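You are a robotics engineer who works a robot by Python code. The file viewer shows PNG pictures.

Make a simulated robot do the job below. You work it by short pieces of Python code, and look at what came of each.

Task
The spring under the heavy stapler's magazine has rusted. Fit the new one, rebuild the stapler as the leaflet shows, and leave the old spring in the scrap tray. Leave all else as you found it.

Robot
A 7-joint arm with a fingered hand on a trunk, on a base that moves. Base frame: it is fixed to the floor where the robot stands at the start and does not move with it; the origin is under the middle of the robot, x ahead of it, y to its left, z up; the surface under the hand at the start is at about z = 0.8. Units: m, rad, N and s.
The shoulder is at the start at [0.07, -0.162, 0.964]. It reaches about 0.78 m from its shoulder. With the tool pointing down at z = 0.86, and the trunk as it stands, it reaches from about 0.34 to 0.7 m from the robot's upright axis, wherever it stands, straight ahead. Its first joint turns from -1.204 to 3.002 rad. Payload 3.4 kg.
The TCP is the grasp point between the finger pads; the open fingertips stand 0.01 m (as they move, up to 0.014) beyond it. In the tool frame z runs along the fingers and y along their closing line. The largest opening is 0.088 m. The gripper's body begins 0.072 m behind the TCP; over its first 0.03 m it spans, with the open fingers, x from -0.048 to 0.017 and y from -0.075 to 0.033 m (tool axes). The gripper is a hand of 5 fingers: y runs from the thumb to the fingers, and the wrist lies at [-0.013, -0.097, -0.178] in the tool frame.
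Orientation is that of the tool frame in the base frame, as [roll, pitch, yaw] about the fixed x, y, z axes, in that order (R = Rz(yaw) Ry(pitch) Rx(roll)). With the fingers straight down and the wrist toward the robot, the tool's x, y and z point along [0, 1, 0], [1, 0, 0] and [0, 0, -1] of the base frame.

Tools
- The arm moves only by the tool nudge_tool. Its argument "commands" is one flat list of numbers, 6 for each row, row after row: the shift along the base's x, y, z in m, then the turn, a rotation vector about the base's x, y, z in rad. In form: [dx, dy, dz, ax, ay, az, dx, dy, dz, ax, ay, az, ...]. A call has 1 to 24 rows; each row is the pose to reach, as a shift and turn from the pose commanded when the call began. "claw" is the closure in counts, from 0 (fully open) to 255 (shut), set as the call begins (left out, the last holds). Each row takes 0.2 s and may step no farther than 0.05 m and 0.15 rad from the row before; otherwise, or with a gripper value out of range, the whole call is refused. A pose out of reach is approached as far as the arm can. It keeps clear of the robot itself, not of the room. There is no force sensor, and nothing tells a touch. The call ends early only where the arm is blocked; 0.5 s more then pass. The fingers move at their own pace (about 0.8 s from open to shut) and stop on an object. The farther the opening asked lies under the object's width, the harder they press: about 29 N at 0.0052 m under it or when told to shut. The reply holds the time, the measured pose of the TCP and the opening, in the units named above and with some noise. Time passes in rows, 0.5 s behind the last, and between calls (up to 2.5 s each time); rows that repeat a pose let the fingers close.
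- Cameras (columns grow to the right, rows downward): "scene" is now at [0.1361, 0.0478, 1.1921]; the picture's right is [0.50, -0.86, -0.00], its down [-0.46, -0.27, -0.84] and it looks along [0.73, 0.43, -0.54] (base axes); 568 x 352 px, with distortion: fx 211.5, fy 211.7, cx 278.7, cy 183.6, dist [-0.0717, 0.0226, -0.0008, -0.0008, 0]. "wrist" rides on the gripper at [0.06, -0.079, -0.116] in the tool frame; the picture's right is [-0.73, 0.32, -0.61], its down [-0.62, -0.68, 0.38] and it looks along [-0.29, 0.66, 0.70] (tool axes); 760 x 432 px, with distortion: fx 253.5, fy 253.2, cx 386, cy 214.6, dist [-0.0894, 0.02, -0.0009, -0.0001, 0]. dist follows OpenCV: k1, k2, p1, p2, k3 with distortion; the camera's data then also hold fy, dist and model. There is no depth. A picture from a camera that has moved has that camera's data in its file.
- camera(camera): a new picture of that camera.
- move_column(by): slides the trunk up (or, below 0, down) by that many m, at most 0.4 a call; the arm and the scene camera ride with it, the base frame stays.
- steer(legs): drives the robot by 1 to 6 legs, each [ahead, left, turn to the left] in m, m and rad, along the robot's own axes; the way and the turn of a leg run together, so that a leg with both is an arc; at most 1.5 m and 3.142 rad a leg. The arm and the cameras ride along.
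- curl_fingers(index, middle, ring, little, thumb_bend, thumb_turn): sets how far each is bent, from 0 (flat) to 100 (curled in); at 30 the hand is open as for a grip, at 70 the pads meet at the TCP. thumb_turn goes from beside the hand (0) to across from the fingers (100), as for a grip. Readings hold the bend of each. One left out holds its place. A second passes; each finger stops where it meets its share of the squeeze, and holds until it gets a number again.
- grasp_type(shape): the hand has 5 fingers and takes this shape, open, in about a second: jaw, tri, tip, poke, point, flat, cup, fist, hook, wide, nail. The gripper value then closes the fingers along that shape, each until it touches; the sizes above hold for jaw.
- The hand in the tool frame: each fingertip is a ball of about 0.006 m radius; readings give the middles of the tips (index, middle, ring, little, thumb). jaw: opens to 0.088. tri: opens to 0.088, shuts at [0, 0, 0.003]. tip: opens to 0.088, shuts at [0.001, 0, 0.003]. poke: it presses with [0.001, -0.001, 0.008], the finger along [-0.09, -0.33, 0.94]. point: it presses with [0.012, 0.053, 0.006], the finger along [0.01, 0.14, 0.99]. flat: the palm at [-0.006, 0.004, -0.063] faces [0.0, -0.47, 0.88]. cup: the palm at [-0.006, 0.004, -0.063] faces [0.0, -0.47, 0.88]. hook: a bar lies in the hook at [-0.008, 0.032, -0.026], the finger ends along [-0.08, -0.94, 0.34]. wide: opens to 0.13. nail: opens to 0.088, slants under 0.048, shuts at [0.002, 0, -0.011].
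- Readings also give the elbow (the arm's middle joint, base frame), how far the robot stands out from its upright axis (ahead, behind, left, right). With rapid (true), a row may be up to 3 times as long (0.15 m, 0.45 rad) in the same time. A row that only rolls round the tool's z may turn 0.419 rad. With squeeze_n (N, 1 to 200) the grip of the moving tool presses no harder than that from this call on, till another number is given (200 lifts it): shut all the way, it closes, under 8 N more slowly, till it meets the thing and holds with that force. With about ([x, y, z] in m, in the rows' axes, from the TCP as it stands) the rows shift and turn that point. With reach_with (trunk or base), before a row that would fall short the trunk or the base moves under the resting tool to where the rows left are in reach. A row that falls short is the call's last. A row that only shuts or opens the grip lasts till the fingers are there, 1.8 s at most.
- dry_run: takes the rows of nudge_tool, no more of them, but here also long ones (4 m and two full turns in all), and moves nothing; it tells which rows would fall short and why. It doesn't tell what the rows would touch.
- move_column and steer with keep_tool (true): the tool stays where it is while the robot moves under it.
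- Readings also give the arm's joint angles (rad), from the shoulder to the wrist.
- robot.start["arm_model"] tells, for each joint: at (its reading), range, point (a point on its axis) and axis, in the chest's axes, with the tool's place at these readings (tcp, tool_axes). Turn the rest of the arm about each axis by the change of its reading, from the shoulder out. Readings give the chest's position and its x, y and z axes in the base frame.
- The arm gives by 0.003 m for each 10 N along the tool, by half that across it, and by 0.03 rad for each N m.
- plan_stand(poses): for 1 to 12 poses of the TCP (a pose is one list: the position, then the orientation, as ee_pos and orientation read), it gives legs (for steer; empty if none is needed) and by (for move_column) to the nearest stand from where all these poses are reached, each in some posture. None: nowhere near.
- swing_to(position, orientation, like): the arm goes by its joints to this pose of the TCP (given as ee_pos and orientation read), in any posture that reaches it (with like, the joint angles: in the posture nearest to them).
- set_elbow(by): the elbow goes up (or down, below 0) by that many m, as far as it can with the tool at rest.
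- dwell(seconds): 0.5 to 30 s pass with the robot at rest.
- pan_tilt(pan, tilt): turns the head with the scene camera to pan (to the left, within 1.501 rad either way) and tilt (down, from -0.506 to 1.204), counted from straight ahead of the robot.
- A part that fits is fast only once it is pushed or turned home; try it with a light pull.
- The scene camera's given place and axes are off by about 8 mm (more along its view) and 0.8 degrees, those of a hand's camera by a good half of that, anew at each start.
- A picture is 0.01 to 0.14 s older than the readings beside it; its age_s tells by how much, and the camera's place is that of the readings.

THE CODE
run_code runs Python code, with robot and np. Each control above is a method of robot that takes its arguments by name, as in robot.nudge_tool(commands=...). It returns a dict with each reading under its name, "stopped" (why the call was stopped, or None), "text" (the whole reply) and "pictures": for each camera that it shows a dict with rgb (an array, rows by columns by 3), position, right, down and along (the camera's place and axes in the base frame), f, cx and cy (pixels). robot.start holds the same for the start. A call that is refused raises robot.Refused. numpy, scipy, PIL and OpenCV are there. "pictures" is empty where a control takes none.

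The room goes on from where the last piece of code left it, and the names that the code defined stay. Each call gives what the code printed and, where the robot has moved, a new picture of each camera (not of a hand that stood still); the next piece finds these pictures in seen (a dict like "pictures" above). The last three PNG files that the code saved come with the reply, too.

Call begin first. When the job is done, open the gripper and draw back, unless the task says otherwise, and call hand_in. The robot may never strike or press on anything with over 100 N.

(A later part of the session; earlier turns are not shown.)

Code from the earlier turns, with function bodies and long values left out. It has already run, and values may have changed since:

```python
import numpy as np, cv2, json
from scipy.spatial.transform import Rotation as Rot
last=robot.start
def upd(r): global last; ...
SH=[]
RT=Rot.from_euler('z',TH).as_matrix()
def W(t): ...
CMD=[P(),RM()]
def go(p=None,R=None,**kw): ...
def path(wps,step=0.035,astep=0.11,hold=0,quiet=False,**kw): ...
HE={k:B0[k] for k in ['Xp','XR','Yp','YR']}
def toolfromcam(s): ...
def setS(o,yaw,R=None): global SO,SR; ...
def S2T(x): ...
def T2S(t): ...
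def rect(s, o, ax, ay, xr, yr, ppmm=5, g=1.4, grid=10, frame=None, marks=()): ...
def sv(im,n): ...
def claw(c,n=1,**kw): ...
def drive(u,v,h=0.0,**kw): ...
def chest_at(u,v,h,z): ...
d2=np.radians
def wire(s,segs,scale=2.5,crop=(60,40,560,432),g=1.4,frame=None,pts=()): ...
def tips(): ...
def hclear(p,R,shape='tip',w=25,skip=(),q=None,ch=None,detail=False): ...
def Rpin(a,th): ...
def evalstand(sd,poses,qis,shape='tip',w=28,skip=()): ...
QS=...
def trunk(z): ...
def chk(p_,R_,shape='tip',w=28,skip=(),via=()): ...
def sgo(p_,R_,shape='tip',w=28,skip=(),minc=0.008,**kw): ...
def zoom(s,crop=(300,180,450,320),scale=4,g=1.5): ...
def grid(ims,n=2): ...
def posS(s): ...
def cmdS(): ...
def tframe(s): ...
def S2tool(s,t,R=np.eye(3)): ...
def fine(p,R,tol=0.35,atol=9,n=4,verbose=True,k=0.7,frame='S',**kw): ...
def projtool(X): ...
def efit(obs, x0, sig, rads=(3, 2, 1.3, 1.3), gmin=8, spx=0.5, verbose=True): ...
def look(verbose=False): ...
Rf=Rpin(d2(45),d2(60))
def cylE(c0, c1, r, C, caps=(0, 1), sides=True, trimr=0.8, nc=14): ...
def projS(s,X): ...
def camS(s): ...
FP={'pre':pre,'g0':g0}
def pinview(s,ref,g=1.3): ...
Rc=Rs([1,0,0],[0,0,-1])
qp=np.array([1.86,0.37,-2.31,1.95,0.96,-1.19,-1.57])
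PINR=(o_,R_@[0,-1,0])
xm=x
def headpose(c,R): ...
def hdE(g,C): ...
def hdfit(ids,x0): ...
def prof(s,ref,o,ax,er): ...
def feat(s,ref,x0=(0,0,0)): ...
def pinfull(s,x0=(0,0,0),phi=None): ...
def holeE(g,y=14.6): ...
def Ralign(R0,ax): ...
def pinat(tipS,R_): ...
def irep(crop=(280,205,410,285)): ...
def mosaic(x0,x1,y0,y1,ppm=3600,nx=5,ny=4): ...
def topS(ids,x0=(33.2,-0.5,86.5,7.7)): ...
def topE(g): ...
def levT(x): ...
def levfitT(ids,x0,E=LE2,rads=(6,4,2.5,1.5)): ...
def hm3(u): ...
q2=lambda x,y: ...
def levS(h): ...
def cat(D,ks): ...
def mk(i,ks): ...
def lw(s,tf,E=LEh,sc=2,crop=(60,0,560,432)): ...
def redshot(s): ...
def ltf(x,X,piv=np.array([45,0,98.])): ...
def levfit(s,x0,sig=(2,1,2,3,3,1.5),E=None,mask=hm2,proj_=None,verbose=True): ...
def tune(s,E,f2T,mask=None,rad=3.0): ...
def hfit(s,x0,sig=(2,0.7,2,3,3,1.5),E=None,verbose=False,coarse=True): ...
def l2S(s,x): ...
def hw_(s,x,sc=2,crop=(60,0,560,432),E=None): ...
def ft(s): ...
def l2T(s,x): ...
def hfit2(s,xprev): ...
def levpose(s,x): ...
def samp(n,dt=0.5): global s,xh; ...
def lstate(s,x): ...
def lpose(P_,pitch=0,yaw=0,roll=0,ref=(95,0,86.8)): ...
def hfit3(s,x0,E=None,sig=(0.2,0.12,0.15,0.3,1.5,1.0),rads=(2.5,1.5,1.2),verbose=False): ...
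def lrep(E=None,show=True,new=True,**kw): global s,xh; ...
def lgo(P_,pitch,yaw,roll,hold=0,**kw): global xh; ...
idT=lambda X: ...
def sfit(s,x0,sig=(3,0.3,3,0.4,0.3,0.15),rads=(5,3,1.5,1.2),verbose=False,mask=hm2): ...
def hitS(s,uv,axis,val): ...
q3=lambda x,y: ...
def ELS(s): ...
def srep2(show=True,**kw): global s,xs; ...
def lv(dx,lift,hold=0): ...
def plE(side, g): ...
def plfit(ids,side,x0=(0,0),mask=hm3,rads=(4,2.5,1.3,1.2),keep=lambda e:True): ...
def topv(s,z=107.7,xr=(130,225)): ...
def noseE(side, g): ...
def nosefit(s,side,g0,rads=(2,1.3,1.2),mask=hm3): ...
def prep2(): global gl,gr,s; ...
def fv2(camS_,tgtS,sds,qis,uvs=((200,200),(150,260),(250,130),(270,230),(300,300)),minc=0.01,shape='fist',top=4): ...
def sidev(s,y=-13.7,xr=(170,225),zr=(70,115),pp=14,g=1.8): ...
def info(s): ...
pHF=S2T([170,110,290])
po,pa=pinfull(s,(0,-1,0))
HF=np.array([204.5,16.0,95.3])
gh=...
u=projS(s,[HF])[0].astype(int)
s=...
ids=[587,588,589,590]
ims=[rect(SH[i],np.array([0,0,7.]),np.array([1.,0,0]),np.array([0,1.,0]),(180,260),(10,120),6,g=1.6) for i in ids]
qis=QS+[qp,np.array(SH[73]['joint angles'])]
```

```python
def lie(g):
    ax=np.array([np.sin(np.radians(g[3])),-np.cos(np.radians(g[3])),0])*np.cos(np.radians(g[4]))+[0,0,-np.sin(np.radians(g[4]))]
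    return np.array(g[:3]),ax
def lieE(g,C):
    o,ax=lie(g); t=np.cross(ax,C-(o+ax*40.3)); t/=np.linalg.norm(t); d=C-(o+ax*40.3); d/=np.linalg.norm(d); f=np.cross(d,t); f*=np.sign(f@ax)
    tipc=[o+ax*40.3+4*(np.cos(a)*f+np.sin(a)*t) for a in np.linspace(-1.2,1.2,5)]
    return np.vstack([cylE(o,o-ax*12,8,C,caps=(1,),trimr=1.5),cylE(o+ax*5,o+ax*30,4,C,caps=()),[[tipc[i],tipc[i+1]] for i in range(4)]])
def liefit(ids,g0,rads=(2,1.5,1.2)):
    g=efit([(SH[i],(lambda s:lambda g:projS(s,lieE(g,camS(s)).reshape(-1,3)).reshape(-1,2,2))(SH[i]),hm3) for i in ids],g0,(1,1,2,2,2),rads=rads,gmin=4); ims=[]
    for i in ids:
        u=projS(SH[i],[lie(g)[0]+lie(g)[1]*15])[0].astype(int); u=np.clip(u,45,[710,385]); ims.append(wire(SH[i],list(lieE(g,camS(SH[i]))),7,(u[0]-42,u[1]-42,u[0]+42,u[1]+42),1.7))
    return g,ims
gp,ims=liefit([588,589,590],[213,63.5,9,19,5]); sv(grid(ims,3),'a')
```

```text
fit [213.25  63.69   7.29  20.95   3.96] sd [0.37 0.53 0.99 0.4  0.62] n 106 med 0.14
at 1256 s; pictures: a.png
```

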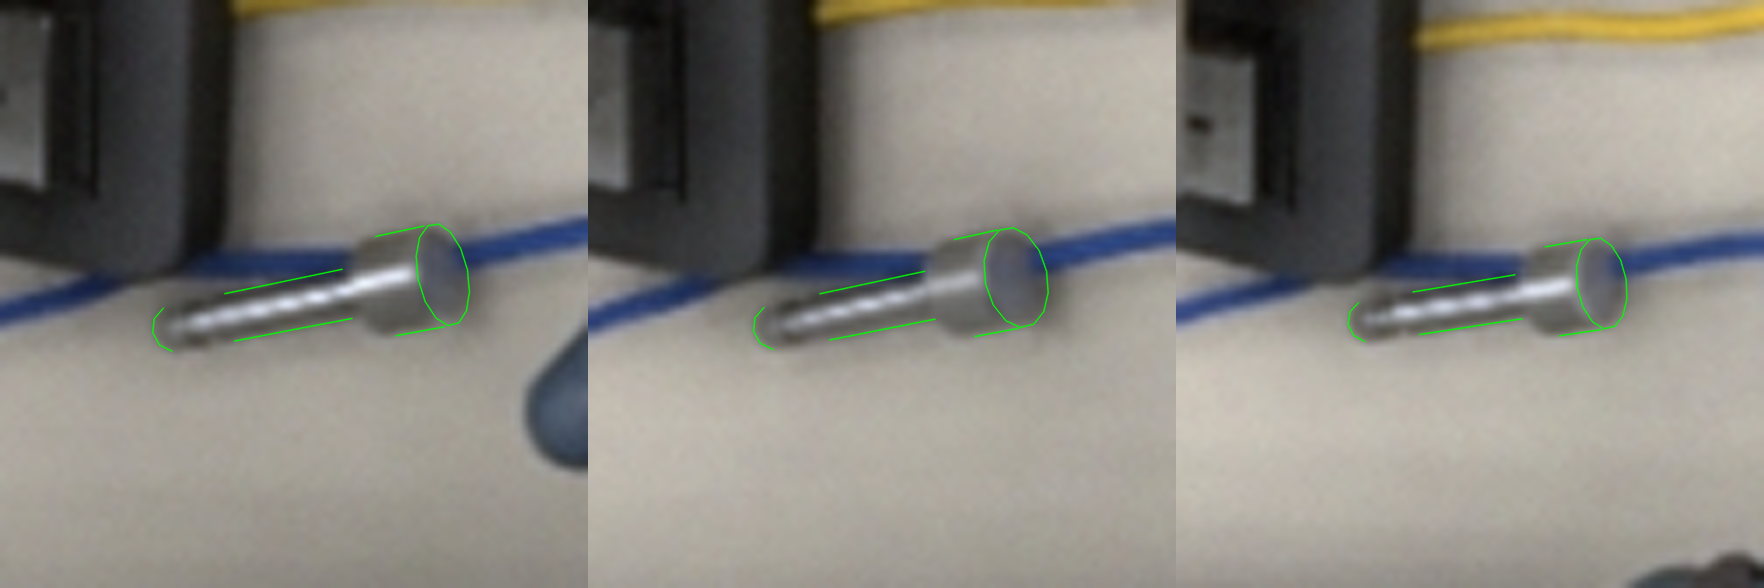

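```python
sx=FP['pick1']; segs=[]
for a in (-20,0,25,45):
    d=np.array([-np.cos(d2(a)),0,np.sin(d2(a))]); c=np.array([0.4,0,2.6]); segs.append([c-d*6,c+d*50.3])
sv(wire(sx,segs,5,(320,200,520,350),2.0,frame=tframe(sx)),'a')
def Rmir(yaw,lean,roll=0):
    # thumb to the rear; pin axis (-y turned by yaw); lean about the closing line; roll about the pin axis
    R=Rot.from_euler('z',yaw,degrees=True).as_matrix()@Rot.from_euler('y',roll,degrees=True).as_matrix()@Rot.from_euler('x',-lean,degrees=True).as_matrix()
    return SR@R@SR.T@Rc
for th in (0,15,25):
  for a in (45,60,30):
    R_=SR@Rot.from_euler('z',21,degrees=True).as_matrix()@SR.T@Rpin(d2(a),d2(th)); print(th,a,hclear(S2T([211,69.5,11]),R_,'tip',26,detail=True,skip=('plugs',)))
```

```text
0 45 {'panel': np.float64(-53.1), 'table': np.float64(0.4), 'base': np.float64(20.7), 'list': np.float64(21.9)}
0 60 {'panel': np.float64(-41.2), 'table': np.float64(-10.3), 'base': np.float64(20.3), 'list': np.float64(26.2)}
0 30 {'panel': np.float64(-51.2), 'table': np.float64(-0.1), 'list': np.float64(9.5), 'base': np.float64(21.3)}
15 45 {'panel': np.float64(-13.2), 'table': np.float64(-4.0), 'base': np.float64(21.1), 'guide': np.float64(36.2)}
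15 60 {'table': np.float64(-14.6), 'panel': np.float64(-12.5), 'base': np.float64(20.6), 'guide': np.float64(38.7)}
15 30 {'panel': np.float64(-25.9), 'table': np.float64(-4.4), 'base': np.float64(21.8), 'guide': np.float64(31.5)}
25 45 {'table': np.float64(-7.0), 'panel': np.float64(2.6), 'base': np.float64(21.7), 'guide': np.float64(35.4)}
25 60 {'table': np.float64(-16.8), 'panel': np.float64(9.5), 'base': np.float64(21.1), 'guide': np.float64(39.4)}
25 30 {'table': np.float64(-7.4), 'panel': np.float64(3.9), 'base': np.float64(22.3), 'guide': np.float64(29.7)}
at 1256 s; pictures: a.png
```

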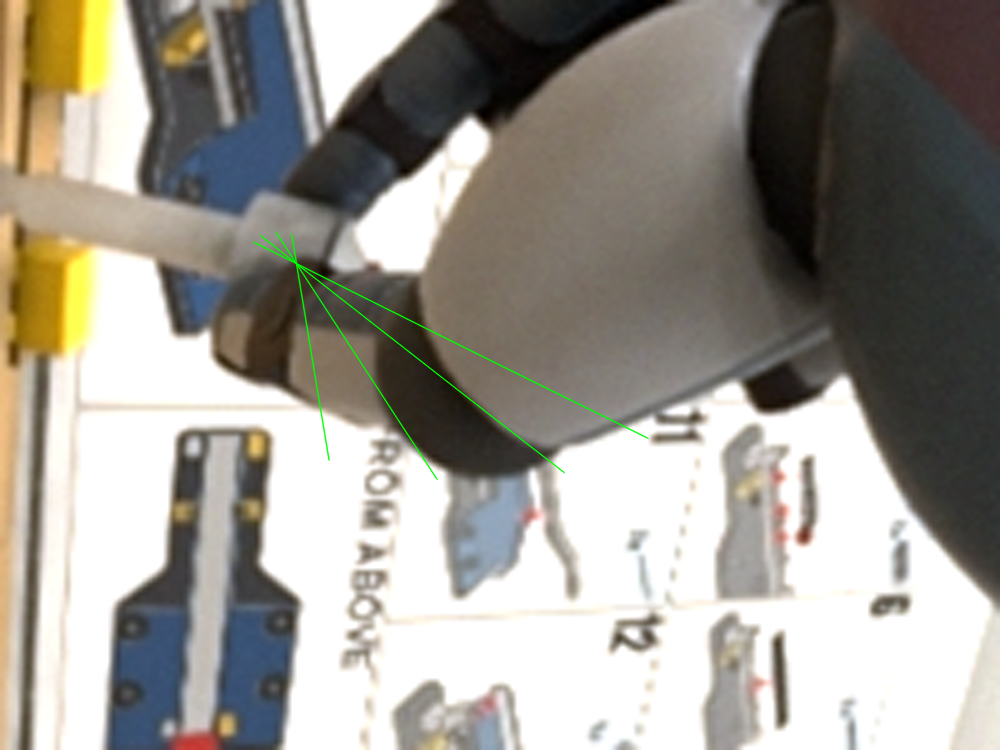

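```python
o_,ax_=lie(gp); hcS=o_-ax_*7.0; hcS[2]=8.8; print(hcS)
Rk=Rmir(21,40); Rin_=Rmir(0,44)
def tcpat(cS,R_): return S2T(cS)-R_@np.array([0.4,-0.3,2.6])/1000
ps=[(tcpat([200,90,200],Rk),Rk),(tcpat(hcS+[0,0,40],Rk),Rk),(tcpat(hcS,Rk),Rk),(tcpat([204.5,80,95],Rin_),Rin_),(tcpat([204.5,23,95],Rin_),Rin_)]
qc=np.array(last['joint angles'])
for p__ in ps: print(hclear(*p__,'tip',27,detail=True))
for sd in [(0.605,0.852,-1.114,1.3),(0.605,0.852,-1.114,1.2),(0.605,0.852,-1.114,1.12),(0.5,0.85,-0.9,1.2),(0.4,0.8,-0.7,1.2),(0.45,0.85,-0.7,1.15)]:
    m,qs=evalstand(sd,ps,[np.array([1.01,0.5,-1.33,1.02,1.04,-0.57,-0.36]),np.array([1.43,0.46,-1.91,1.14,0.88,-0.74,0.68]),qc]); print('  ',sd,round(m,2),None if not qs else [q.round(2).tolist() for q in qs[::2]], None if not qs or len(qs)<3 else hclear(*ps[2],'tip',27,q=qs[2],ch=chest_at(*sd),skip=('plugs','table'),detail=True))
print(chk(*ps[0],'tip',27))
```

```text
[210.7542  70.2088   8.8   ]
{'panel': np.float64(43.6), 'plL': np.float64(109.0), 'list': np.float64(114.1), 'lever': np.float64(114.3)}
{'plugs': np.float64(28.3), 'panel': np.float64(33.7), 'base': np.float64(34.1), 'table': np.float64(40.3)}
{'plugs': np.float64(-11.7), 'table': np.float64(0.3), 'base': np.float64(22.1), 'panel': np.float64(33.7)}
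{'panel': np.float64(24.9), 'plL': np.float64(58.3), 'lever': np.float64(61.9), 'mag': np.float64(62.4)}
{'plL': np.float64(1.3), 'lever': np.float64(4.9), 'mag': np.float64(7.4), 'plR': np.float64(27.5)}
   (0.605, 0.852, -1.114, 1.3) 0.45 [[1.12, 0.77, -1.46, 1.72, 0.61, -0.64, -0.16], [0.85, 0.43, -1.52, 0.93, 0.43, -0.11, -0.17], [0.59, 0.34, -0.7, 1.22, 0.12, -0.67, -0.41]] {'base': np.float64(22.1), 'panel': np.float64(33.7), 'guide': np.float64(35.0), 'mag': np.float64(53.9)}
   (0.605, 0.852, -1.114, 1.2) 0.45 [[1.82, 0.74, -2.12, 1.84, 0.73, -0.51, 0.25], [1.22, 0.6, -1.9, 1.37, 0.19, -0.31, 0.43], [1.33, 0.63, -1.78, 1.51, 0.33, -0.76, 0.45]] {'base': np.float64(22.1), 'panel': np.float64(33.7), 'guide': np.float64(35.0), 'mag': np.float64(53.9)}
   (0.605, 0.852, -1.114, 1.12) 0.4 [[2.02, 0.75, -2.1, 1.86, 1.1, -0.55, 0.0], [1.46, 0.68, -1.99, 1.58, 0.44, -0.4, 0.31], [1.56, 0.67, -1.87, 1.64, 0.54, -0.82, 0.39]] {'base': np.float64(22.1), 'panel': np.float64(33.7), 'guide': np.float64(35.0), 'mag': np.float64(53.9)}
   (0.5, 0.85, -0.9, 1.2) 0.41 [[1.78, 0.74, -2.07, 1.75, 0.72, -0.62, 0.33], [1.24, 0.59, -1.92, 1.27, 0.19, -0.39, 0.57], [1.4, 0.6, -1.89, 1.39, 0.38, -0.81, 0.6]] {'base': np.float64(22.1), 'panel': np.float64(33.7), 'guide': np.float64(35.0), 'mag': np.float64(53.9)}
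   (0.4, 0.8, -0.7, 1.2) 0.32 [[1.76, 0.72, -2.04, 1.74, 0.67, -0.81, 0.49], [1.27, 0.56, -1.98, 1.28, 0.18, -0.56, 0.76], [1.51, 0.55, -2.09, 1.37, 0.45, -0.92, 0.83]] {'base': np.float64(22.1), 'panel': np.float64(33.7), 'guide': np.float64(35.0), 'mag': np.float64(53.9)}
   (0.45, 0.85, -0.7, 1.15) 0.36 [[1.9, 0.91, -2.06, 1.76, 0.89, -0.73, 0.21], [1.38, 0.78, -1.97, 1.42, 0.32, -0.49, 0.58], [1.58, 0.77, -2.01, 1.47, 0.51, -0.87, 0.63]] {'base': np.float64(22.1), 'panel': np.float64(33.7), 'guide': np.float64(35.0), 'mag': np.float64(53.9)}
((np.float64(0.035942953937038155), 'panel'), np.float64(0.18126650134824485), array([ 1.0648,  0.7444, -1.4721,  1.6732,  0.5332, -0.6024, -0.1163]))
at 1256 s; pictures: none, as the robot has not moved
```

```python
sgo(S2T([150,130,240]),Rf,'tip',28); sgo(S2T([150,120,240]),Rk,'tip',28); trunk(1.24)
sgo(tcpat([195,90,150],Rk),Rk,'tip',28); ids=[]
for d in ([0,15,45],[-12,25,28],[8,8,22]):
    sgo(tcpat(hcS+d,Rk),Rk,'tip',28,skip=('plugs',),hold=1); s=look(True); ids.append(s['id'])
gp,ims=liefit([588,589]+ids,gp); sv(grid(ims[2:],3),'a')
```

```text
at T [0.7348 0.3296 1.0402] err mm(T) [1.7 1.8 0.2] ang [0.002 0.006 0.001] w 0.0269 q [1.623, 0.457, -2.211, 1.97, 0.749, -1.318, -1.564]
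at T [0.731  0.3187 1.0403] err mm(T) [0.5 0.6 0.3] ang [-0.001  0.006  0.002] w 0.0269 q [1.049, 0.916, -1.443, 1.988, 0.475, -0.738, -0.031]
chest 1.2381 tcp [0.7302 0.32   0.9458] None
at T [0.7669 0.2796 0.9513] err mm(T) [ 0.5  0.6 -0.9] ang [-0.    -0.007 -0.001] w 0.0269 q [1.131, 0.794, -1.461, 1.777, 0.602, -0.672, -0.127]
at T [0.7828 0.2697 0.8536] err mm(T) [ 2.4 -0.6 -2.4] ang [-0.001 -0.007  0.001] w 0.0269 q [0.949, 0.639, -1.45, 1.463, 0.44, -0.469, -0.124]
loc 591 n 30 / 55 med 0.71 shift [-0.1  0.   0.1]
at T [0.7725 0.2817 0.837 ] err mm(T) [ 1.1 -1.4 -2. ] ang [ 0.001 -0.009  0.002] w 0.0269 q [0.878, 0.656, -1.415, 1.489, 0.361, -0.466, -0.096]
loc 592 n 19 / 37 med 0.79 shift [0.2 0.3 0. ]
at T [0.7881 0.2614 0.8325] err mm(T) [ 1.7 -0.1 -0.5] ang [ 0.001 -0.009  0.001] w 0.0269 q [0.935, 0.583, -1.468, 1.333, 0.443, -0.391, -0.143]
loc 593 n 33 / 55 med 0.65 shift [-0.  -0.3 -0.4]
fit [213.3   63.22   7.57  21.66   5.44] sd [0.2  0.19 0.18 0.27 0.3 ] n 201 med 0.19
at 1267 s; pictures: scene, wrist, a.png
```

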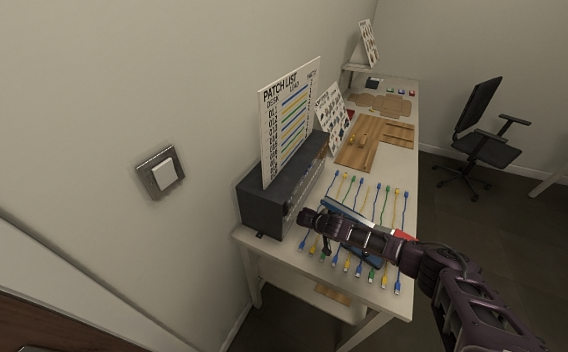

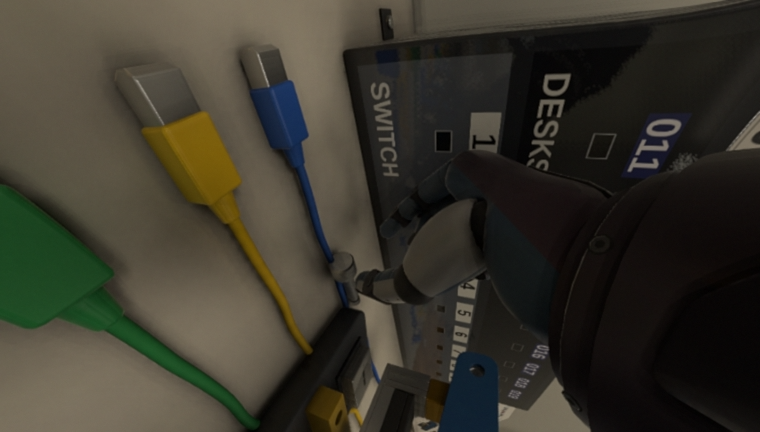

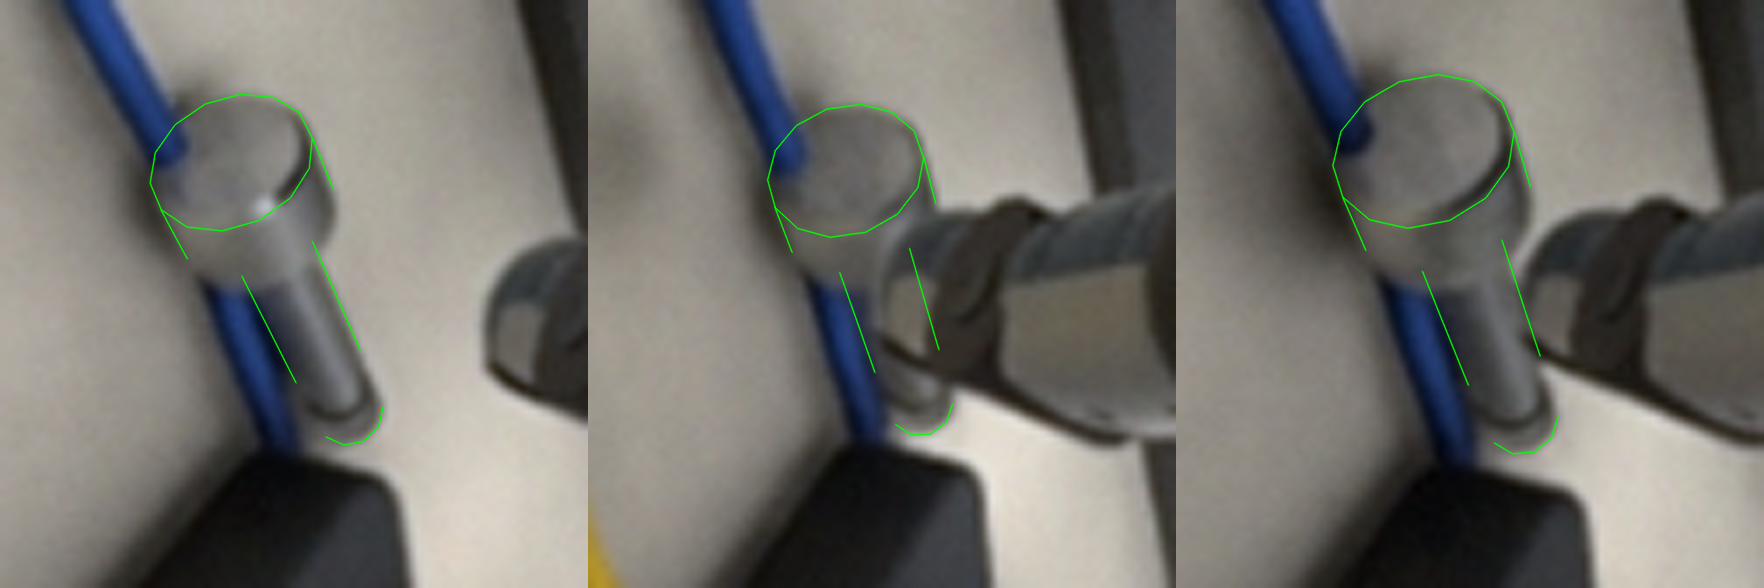

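```python
o_,ax_=lie(gp); hcS=o_-ax_*6.8; print(hcS); Rk=Rmir(21.6,40)
s=fine(tcpat(hcS+[0,0,10],Rk),Rk,tol=0.5,n=2)
s=fine(tcpat(hcS+[0,0,2],Rk),Rk,tol=0.5,n=2)
s=fine(tcpat(hcS,Rk),Rk,tol=0.4,n=4); FP['tpre']=s
g2,ims=liefit([s['id']],gp,rads=(1.5,1.2)); tips()
print('head in tool',S2tool(s,hcS)[0].round(2),'tipsS',T2S(tframe(s)(np.array(last['fingertips'])[[0,4]]*1000)).round(1))
sv(ims[0],'a')
```

```text
[210.7972  69.5151   8.2119]
 fine 594 n 32 errS [ 1.33 -1.4  -0.77] [-1.8 -0.9 -0.1]
 fine 595 n 31 errS [-0.04 -0.37 -0.47] [-2.1 -1.7 -2.1]
 fine 596 n 42 errS [-0.96 -0.47 -0.88] [-2.2 -0.3 -2.5]
 fine 597 n 45 errS [-0.66 -0.15 -0.34] [-2.7 -0.6 -0.8]
 fine 598 n 37 errS [ 0.2  -0.41  0.04] [-1.9 -1.4 -0.4]
 fine 599 n 37 errS [ 0.24 -0.43  0.09] [-2.4 -1.4 -0.4]
 fine 600 n 38 errS [-0.54  0.51 -0.28] [-4.1 -1.2 -1.8]
 fine 601 n 38 errS [ 0.19  0.12 -0.2 ] [-1.4 -0.5  0.1]
Traceback (most recent call last):
  File "code269", line 5, in <module>
    g2,ims=liefit([s['id']],gp,rads=(1.5,1.2)); tips()
           ~~~~~~^^^^^^^^^^^^^^^^^^^^^^^^^^^^^
  File "code265", line 10, in liefit
    g=efit([(SH[i],(lambda s:lambda g:projS(s,lieE(g,camS(s)).reshape(-1,3)).reshape(-1,2,2))(SH[i]),hm3) for i in ids],g0,(1,1,2,2,2),rads=rads,gmin=4); ims=[]
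  File "code51", line 37, in efit
    J=np.vstack(rows); r=np.concatenate(rs); d=np.zeros(len(x)); z=(x-x0)/sig
ValueError: need at least one array to concatenate
at 1272 s; pictures: scene, wrist
```

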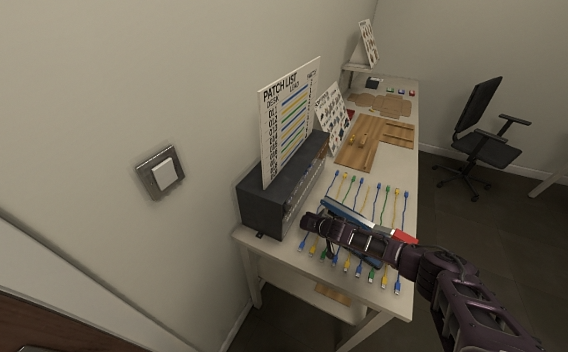

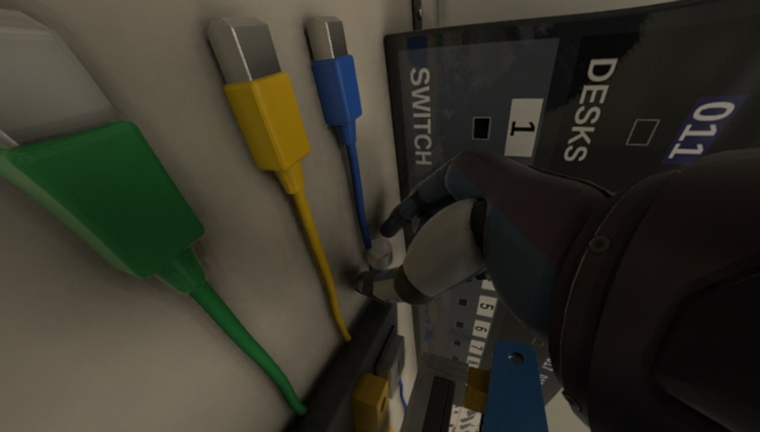

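```python
print('head in tool',S2tool(s,hcS)[0].round(2),'tipsS',T2S(tframe(s)(np.array(last['fingertips'])[[0,4]]*1000)).round(1))
sv(wire(s,list(lieE(gp,camS(s))),8,(335,205,435,320),2.2),'a')
```

```text
head in tool [ 0.24 -0.52  2.47] tipsS [[230.7  75.8   6.8]
 [192.   61.6   7.9]]
at 1272 s; pictures: a.png
```

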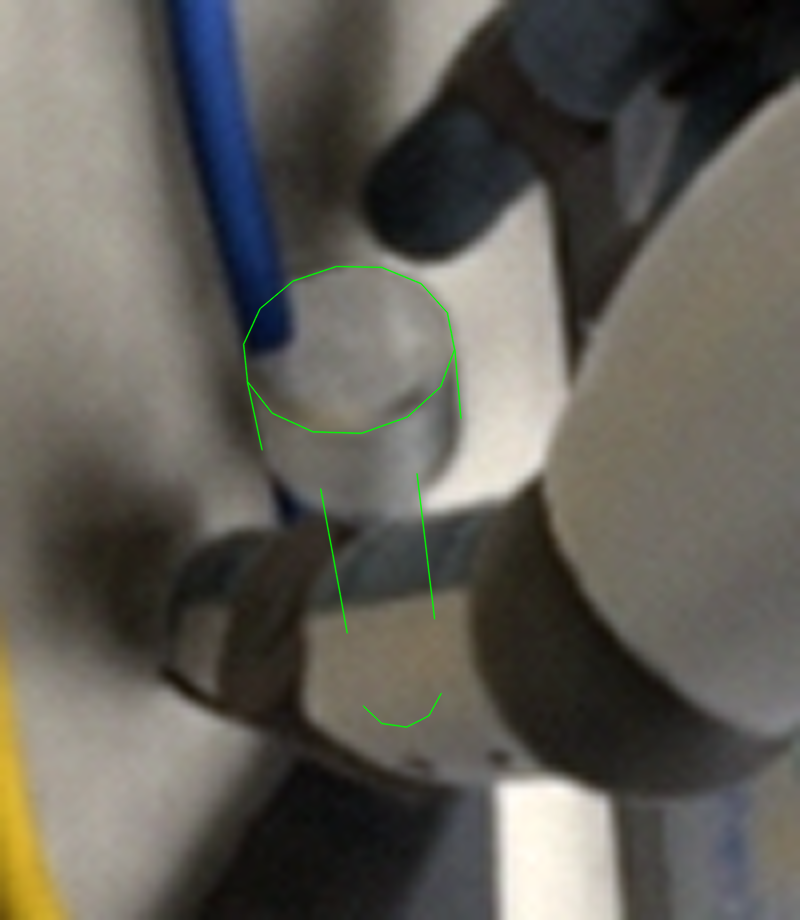

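```python
ims=[]
t0,R0_=S2tool(s,o_); PO0=t0; PA0m=R0_@ax_; print(PO0,PA0m)
def zz(s): return zoom(s,(340,210,430,315),6,2.2)
claw(200,3); s=look(); ims.append(zz(s)); tips()
claw(255,6,squeeze_n=12); s=look(); ims.append(zz(s)); tips(); FP['tg0']=s
path([(CMD[0]+W([0,0,0.012]),CMD[1])],step=0.003,hold=2,quiet=True); s=look(); ims.append(zz(s)); tips()
for i in range(3): upd(robot.dwell(seconds=0.6)); print((np.array(last['fingertips'])[[0,4]]*1000).round(1).tolist())
sv(grid(ims,3),'a')
```

```text
[-4.5197 -0.5166  7.3245] [-0.7005  0.0009  0.7136]
w 0.0157 tips [[0.1, 13.5, 2.8], [-7.2, -3.5, -48.0], [-21.2, -4.4, -53.7], [-30.1, -5.7, -57.4], [1.4, -12.9, 2.0]]
w 0.0137 tips [[1.3, 10.6, 2.6], [-6.8, -1.8, -49.3], [-21.6, -4.5, -54.1], [-31.3, -6.2, -59.6], [0.3, -11.5, 2.2]]
w 0.0136 tips [[1.3, 10.6, 2.6], [-6.8, -1.8, -49.3], [-21.9, -4.3, -55.3], [-31.7, -5.3, -59.9], [1.8, -11.3, 2.0]]
[[1.3, 10.6, 2.6], [1.8, -11.3, 2.0]]
[[1.3, 10.6, 2.6], [1.8, -11.3, 2.0]]
[[1.3, 10.6, 2.6], [1.8, -11.3, 2.0]]
at 1278 s; pictures: scene, wrist, a.png
```

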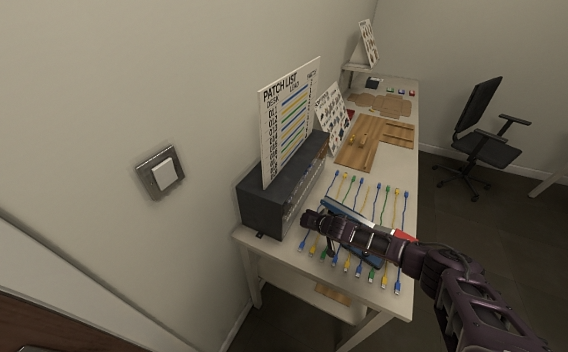

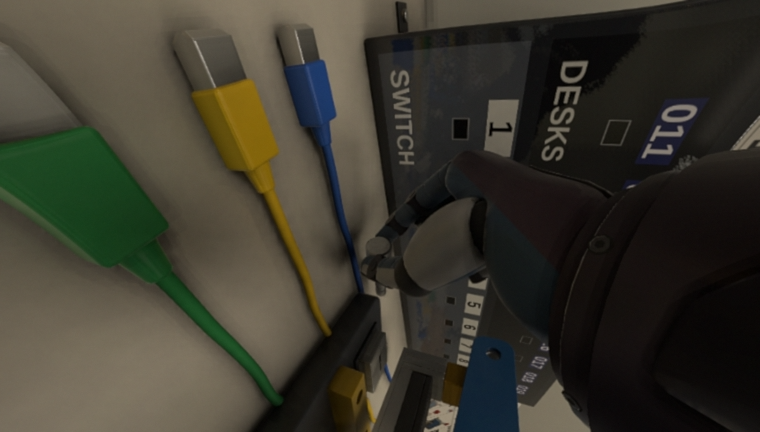

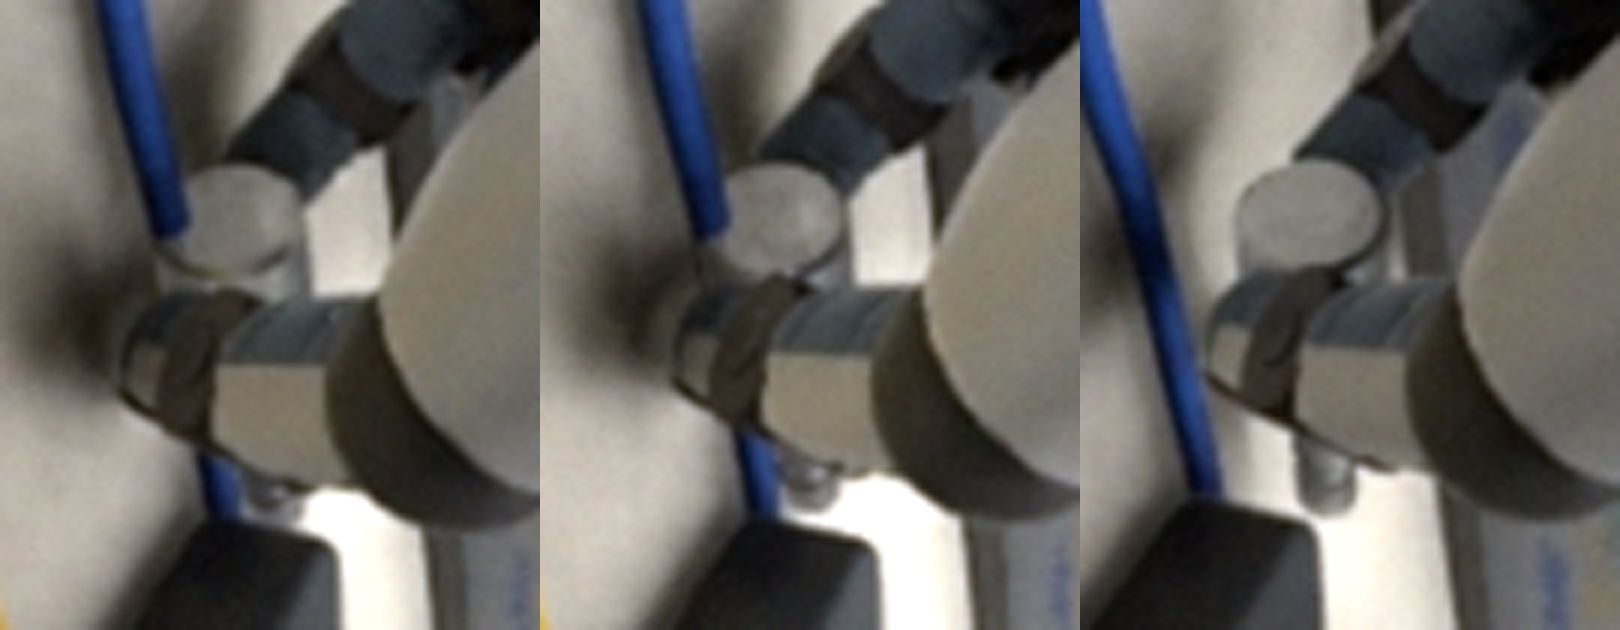

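```python
Ct=HE['Xp']*1000; HC0=PO0-PA0m*6.8; eU=np.cross(PA0m,[0,1,0]); eU/=np.linalg.norm(eU); eV=np.cross(eU,PA0m)
def mpose(x):
    ax=PA0m+eU*np.radians(x[3])+eV*np.radians(x[4]); ax/=np.linalg.norm(ax); c=HC0+PA0m*x[0]+eU*x[1]+eV*x[2]; return c+ax*6.8,ax
def mE(x):
    o,ax=mpose(x); C=Ct; t=np.cross(ax,C-(o+ax*40.3)); t/=np.linalg.norm(t); d=C-(o+ax*40.3); d/=np.linalg.norm(d); f=np.cross(d,t); f*=np.sign(f@ax)
    tipc=[o+ax*40.3+4*(np.cos(a)*f+np.sin(a)*t) for a in np.linspace(-1.5,1.5,7)]
    return np.vstack([cylE(o,o-ax*11.7,7.8,C,caps=(1,),trimr=3),cylE(o+ax*33,o+ax*40.3,4,C,caps=(),trimr=0.1),[[tipc[i],tipc[i+1]] for i in range(6)]])
mm_=lambda u:u[1]<252.5 or u[1]>288
def mfit(s,x0,rads=(2,1.3,1.2)):
    return efit([(s,lambda x:projtool(mE(x).reshape(-1,3)).reshape(-1,2,2),mm_)],x0,(0.6,0.6,0.6,3,3),rads=rads,gmin=4,verbose=False)
def mrep(show=True):
    global s,xm,po,pa
    s=look(); xm=mfit(s,xm); po,pa=mpose(xm); R_=SR.T@RT.T@toolfromcam(s)[1]
    print(s['id'],'xm',xm.round(1),'tip',T2S(tframe(s)(po+pa*44.3)).round(1),'axis',(R_@pa).round(3),'cmd tcp',cmdS().round(1),'tcp',posS(s).round(1),(np.array(last['fingertips'])[[0,4]]*1000).round(1).tolist())
    if show: ims.append(wire(s,list(mE(xm)),6,(340,215,430,325),2.2,frame=tframe(s)))
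ims=[]; xm=np.array([-1,0,0,2,0.]); mrep()
Rin_=Rmir(0,44)
path([(W(tcpat([208,75,50],Rk)),RT@Rk),(W(tcpat([204.5,80,95.3],Rin_)),RT@Rin_)],step=0.012,astep=0.06,hold=1); mrep()
sv(grid(ims,3),'a')
```

```text
605 xm [-1.4 -0.5  0.4  2.8  0.2] tip [229.8  24.3  18.1] axis [ 0.371 -0.927 -0.046] cmd tcp [210.6  70.9  22.5] tcp [211.   71.7  22.9] [[1.3, 10.6, 2.6], [1.8, -11.3, 2.0]]
at T [0.7726 0.268  0.8976] err mm(T) [-1.1  1.1  0.2] ang [-0.004 -0.006 -0.006] w 0.0136 q [0.867, 0.583, -1.269, 1.649, 0.108, -0.988, 0.197]
606 xm [-1.3  0.1  0.5  2.  -1.4] tip [202.8  30.9  96.5] axis [-0.03  -0.999  0.011] cmd tcp [204.8  81.5  97.4] tcp [204.3  82.2  97.8] [[1.3, 10.6, 2.6], [1.8, -11.3, 2.0]]
at 1281 s; pictures: scene, wrist, a.png
```

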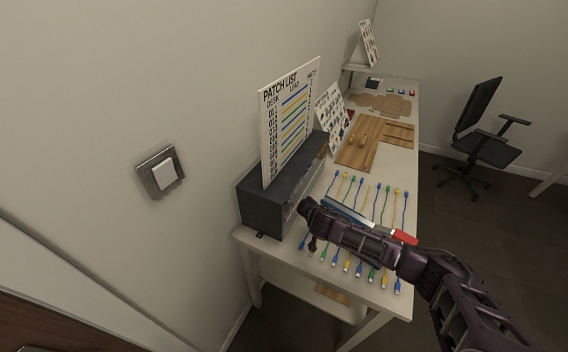

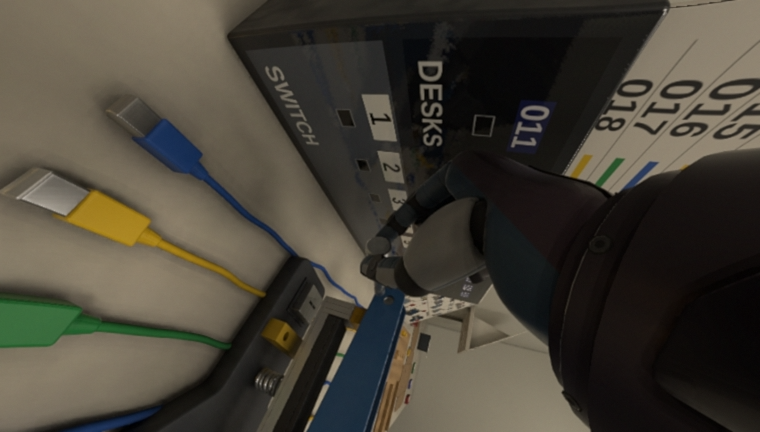

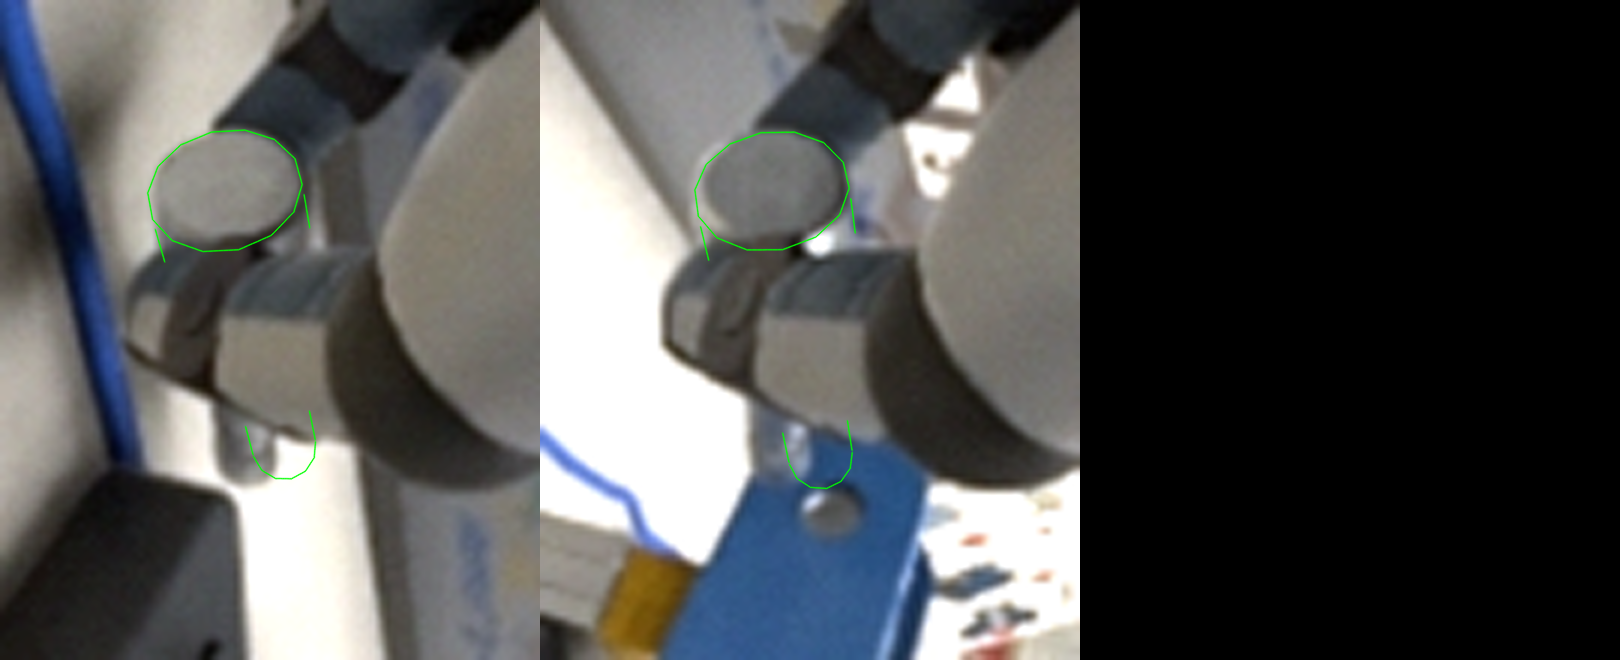

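```python
ims=[]
xm=mfit(SH[605],[-1.2,-0.3,0.4,-4,0],rads=(3,2,1.3,1.2)); print(xm); xm=mfit(SH[606],xm); print(xm); po,pa=mpose(xm); s=SH[606]
gh=efit([(SH[i],(lambda s:lambda g:projS(s,holeE(g,16.0).reshape(-1,3)).reshape(-1,2,2))(SH[i]),None) for i in (606,)],[204.6,95.5,4.5],(1,1,0.2),rads=(2,1.3,1))
for i in (587,593,601,605): efit([(SH[i],lambda g:projS(SH[i],holeE(g,16.0).reshape(-1,3)).reshape(-1,2,2),None)],[204.6,95.5,4.5],(1,1,0.2),rads=(2,1.3,1))
Ri=Ralign(Rin_,pa); print(hclear(pinat([204.6,-28.3,95.4],Ri),Ri,'tip',14,detail=True))
HF=np.array([gh[0],16,gh[1]])
s=fine(pinat(HF+[0,8,0],Ri),Ri,tol=0.35,n=4); mrep()
ims.append(wire(s,list(holeE(gh,16.0)),6,(340,215,430,325),2.2))
sv(grid(ims,2),'a')
```

```text
[-1.356  -0.497   0.378  -2.1884 -2.4456]
[-1.3285 -0.3387  0.5487 -3.3116 -3.3381]
fit [205.01  95.7    4.46] sd [0.26 0.28 0.14] n 12 med 0.05
fit [204.71  95.85   4.46] sd [0.34 0.41 0.18] n 10 med 0.21
fit [204.83  95.74   4.4 ] sd [0.16 0.17 0.11] n 21 med 0.18
fit [205.14  95.66   4.44] sd [0.18 0.17 0.11] n 21 med 0.18
fit [204.98  95.62   4.41] sd [0.18 0.19 0.11] n 21 med 0.19
{'plL': np.float64(-0.9), 'lever': np.float64(2.7), 'mag': np.float64(6.1), 'plR': np.float64(25.3)}
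 fine 607 n 33 errS [-1.12  0.42  1.35] [-0.3 -1.1 -0.2]
 fine 608 n 35 errS [ 0.52  0.44 -0.42] [ 0.3 -0.4  0.2]
 fine 609 n 30 errS [ 0.07 -0.07 -0.2 ] [ 0.2 -0.5  0.8]
610 xm [-1.3 -0.3  0.7 -3.6 -4.3] tip [204.4  23.9  95.2] axis [-0.015 -1.    -0.006] cmd tcp [205.   75.5  97.9] tcp [205.   75.4  97.7] [[1.3, 10.6, 2.6], [1.8, -11.3, 2.0]]
at 1282 s; pictures: scene, wrist, a.png
```

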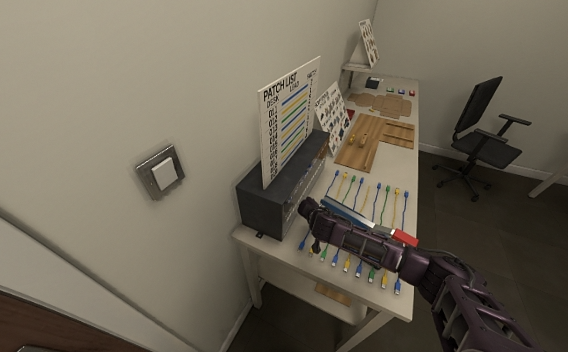

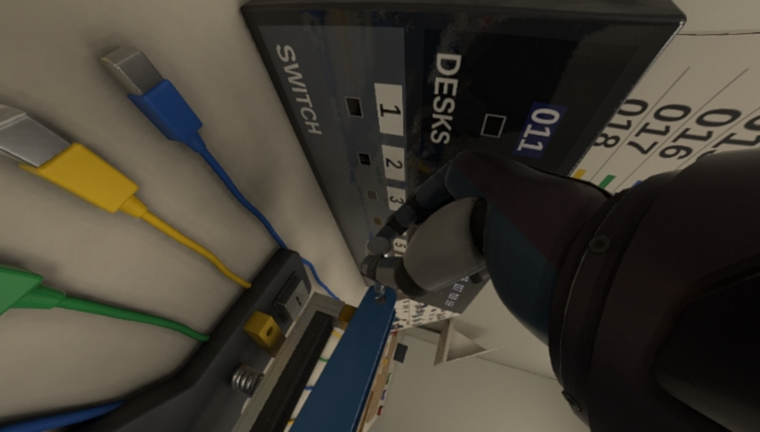

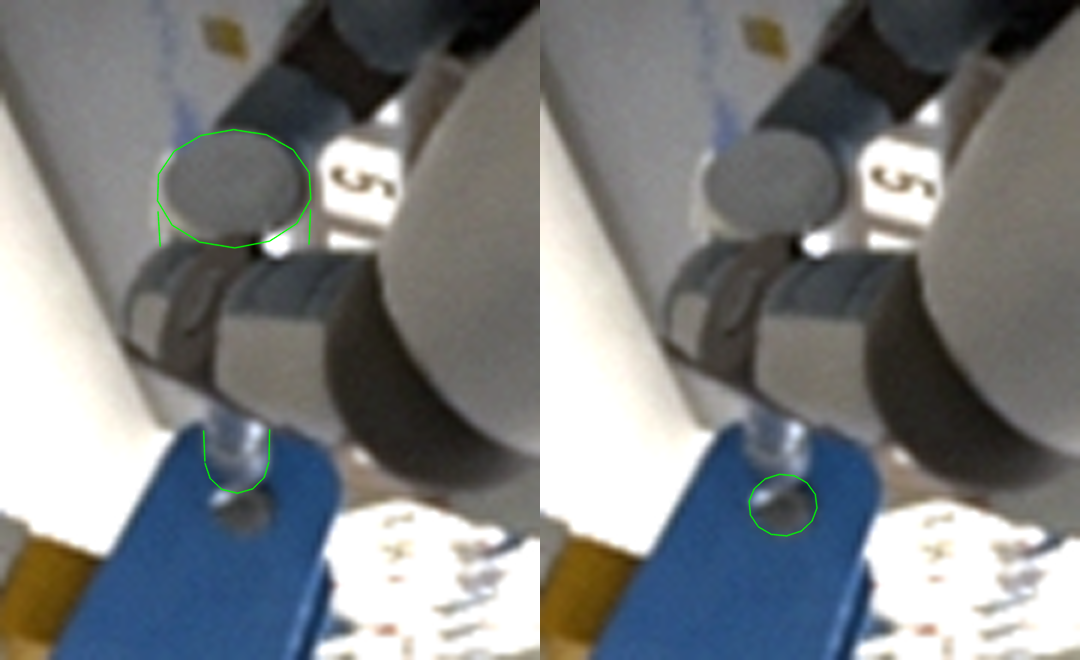

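```python
ims=[]; xmf=np.array([-1.33,-0.35,0.55,-3.4,-3.0]); poF_,paF_=mpose(xmf)
def pstep(y,dx=0,dz=0,show=True,hold=0):
    global s
    go(S2T([204.8+dx,y,95.5+dz])-Ri@(poF_+paF_*44.3)/1000,Ri,quiet=True,hold=hold); s=look()
    x=efit([(s,lambda x:projtool(mE(np.r_[x[0],x[1],xmf[2:]]).reshape(-1,3)).reshape(-1,2,2),lambda u:u[1]<252)],xmf[:2],(1.5,0.6),rads=(2,1.3,1.2),gmin=4,verbose=False)
    t=T2S(tframe(s)(poF_+paF_*44.3)); print(s['id'],'y',y,'tip(if rigid)',t.round(1),'slip',(x-xmf[:2]).round(1),(np.array(last['fingertips'])[[0,4]]*1000).round(1).tolist())
    if show: ims.append(zoom(s,(345,220,425,320),6,2.2))
    return t[1]-y,xmf[0]-x[0]
for y in (19,16,13.5,11,8):
    lag,sl=pstep(y,show=y<19)
    if lag>2 or sl>1.8: break
sv(grid(ims,4),'a')
```

```text
611 y 19 tip(if rigid) [205.8  19.1  95.5] slip [0.  0.1] [[1.3, 10.6, 2.6], [1.8, -11.3, 2.0]]
612 y 16 tip(if rigid) [205.6  16.4  94.8] slip [0.  0.1] [[1.3, 10.6, 2.6], [1.8, -11.3, 2.0]]
613 y 13.5 tip(if rigid) [205.5  13.8  95.4] slip [-0. -0.] [[1.3, 10.6, 2.6], [1.8, -11.3, 2.0]]
614 y 11 tip(if rigid) [205.4  11.2  94.8] slip [-0.3 -0.2] [[1.3, 10.6, 2.6], [1.8, -11.3, 2.0]]
615 y 8 tip(if rigid) [205.    8.5  95.3] slip [-0.3 -0.2] [[1.3, 10.6, 2.6], [1.8, -11.3, 2.0]]
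at 1285 s; pictures: scene, wrist, a.png
```

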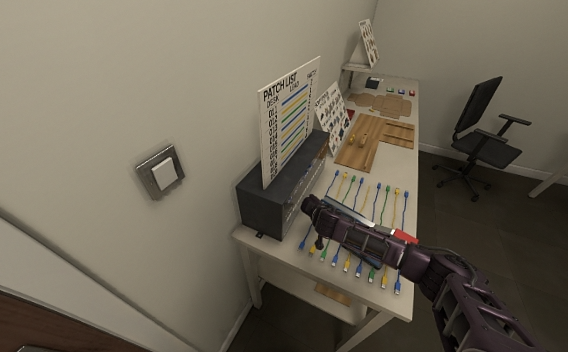

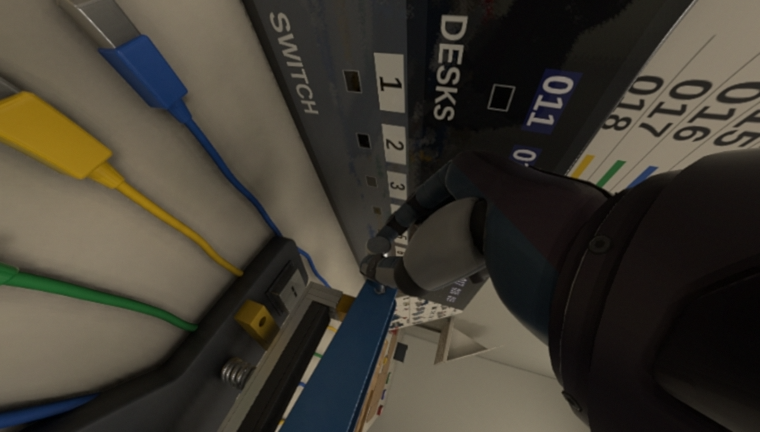

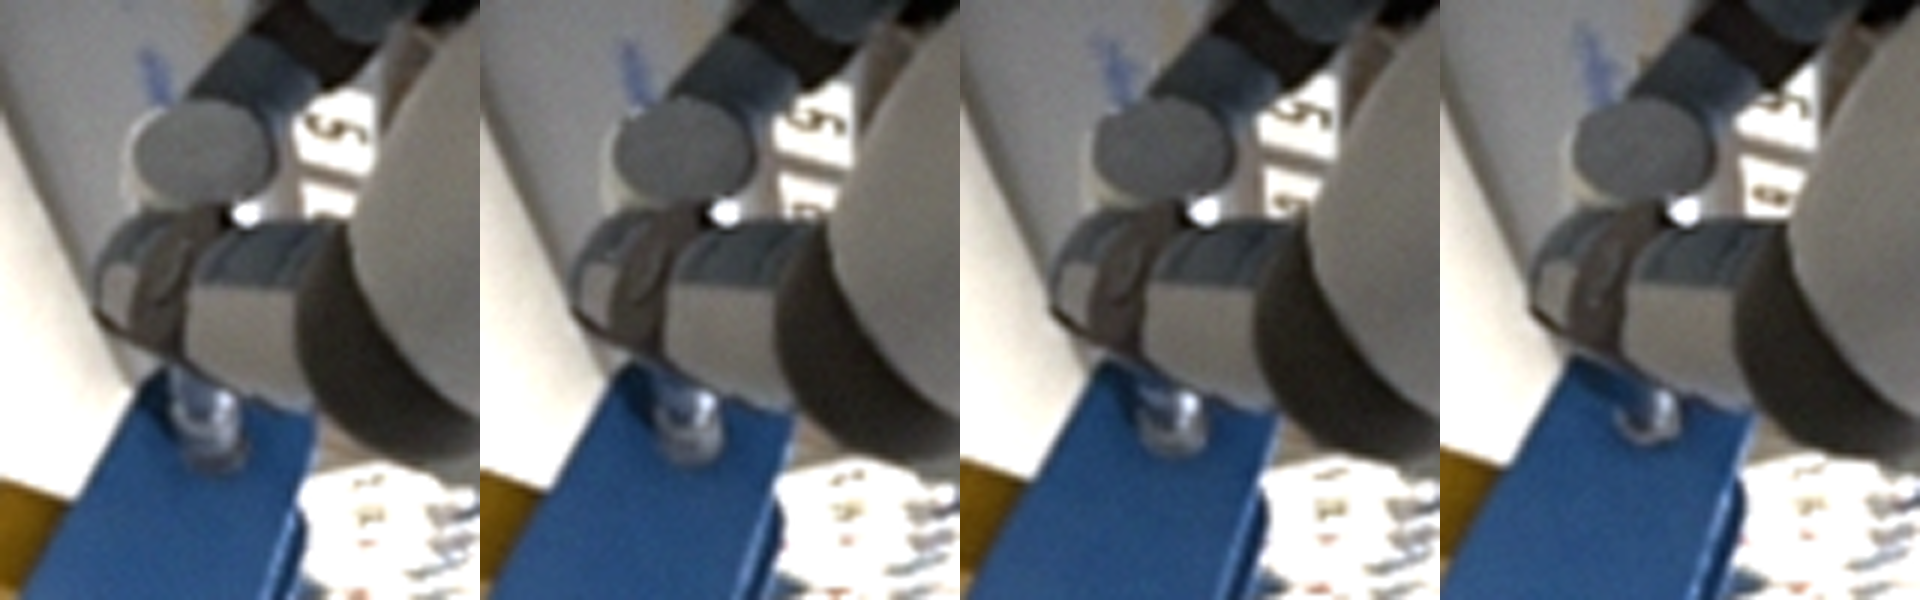

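```python
ims=[]
for y in (5,2,-1,-5,-9,-12,-15,-19,-23):
    lag,sl=pstep(y,dx=-0.3,dz=0.2,show=y in(2,-9,-15,-23))
    if lag>2 or sl>1.6: ims.append(zoom(s,(345,220,425,320),6,2.2)); break
sv(grid(ims,4),'a')
```

```text
616 y 5 tip(if rigid) [206.    5.6  95.2] slip [-0.2 -0.3] [[1.3, 10.6, 2.6], [1.8, -11.3, 2.0]]
617 y 2 tip(if rigid) [205.4   3.4  95.3] slip [-0.4 -0.2] [[1.3, 10.6, 2.6], [1.8, -11.3, 2.0]]
618 y -1 tip(if rigid) [205.8   2.2  96.4] slip [-1.2 -0.1] [[1.3, 10.6, 2.6], [2.9, -11.4, 1.9]]
at 1287 s; pictures: scene, wrist, a.png
```

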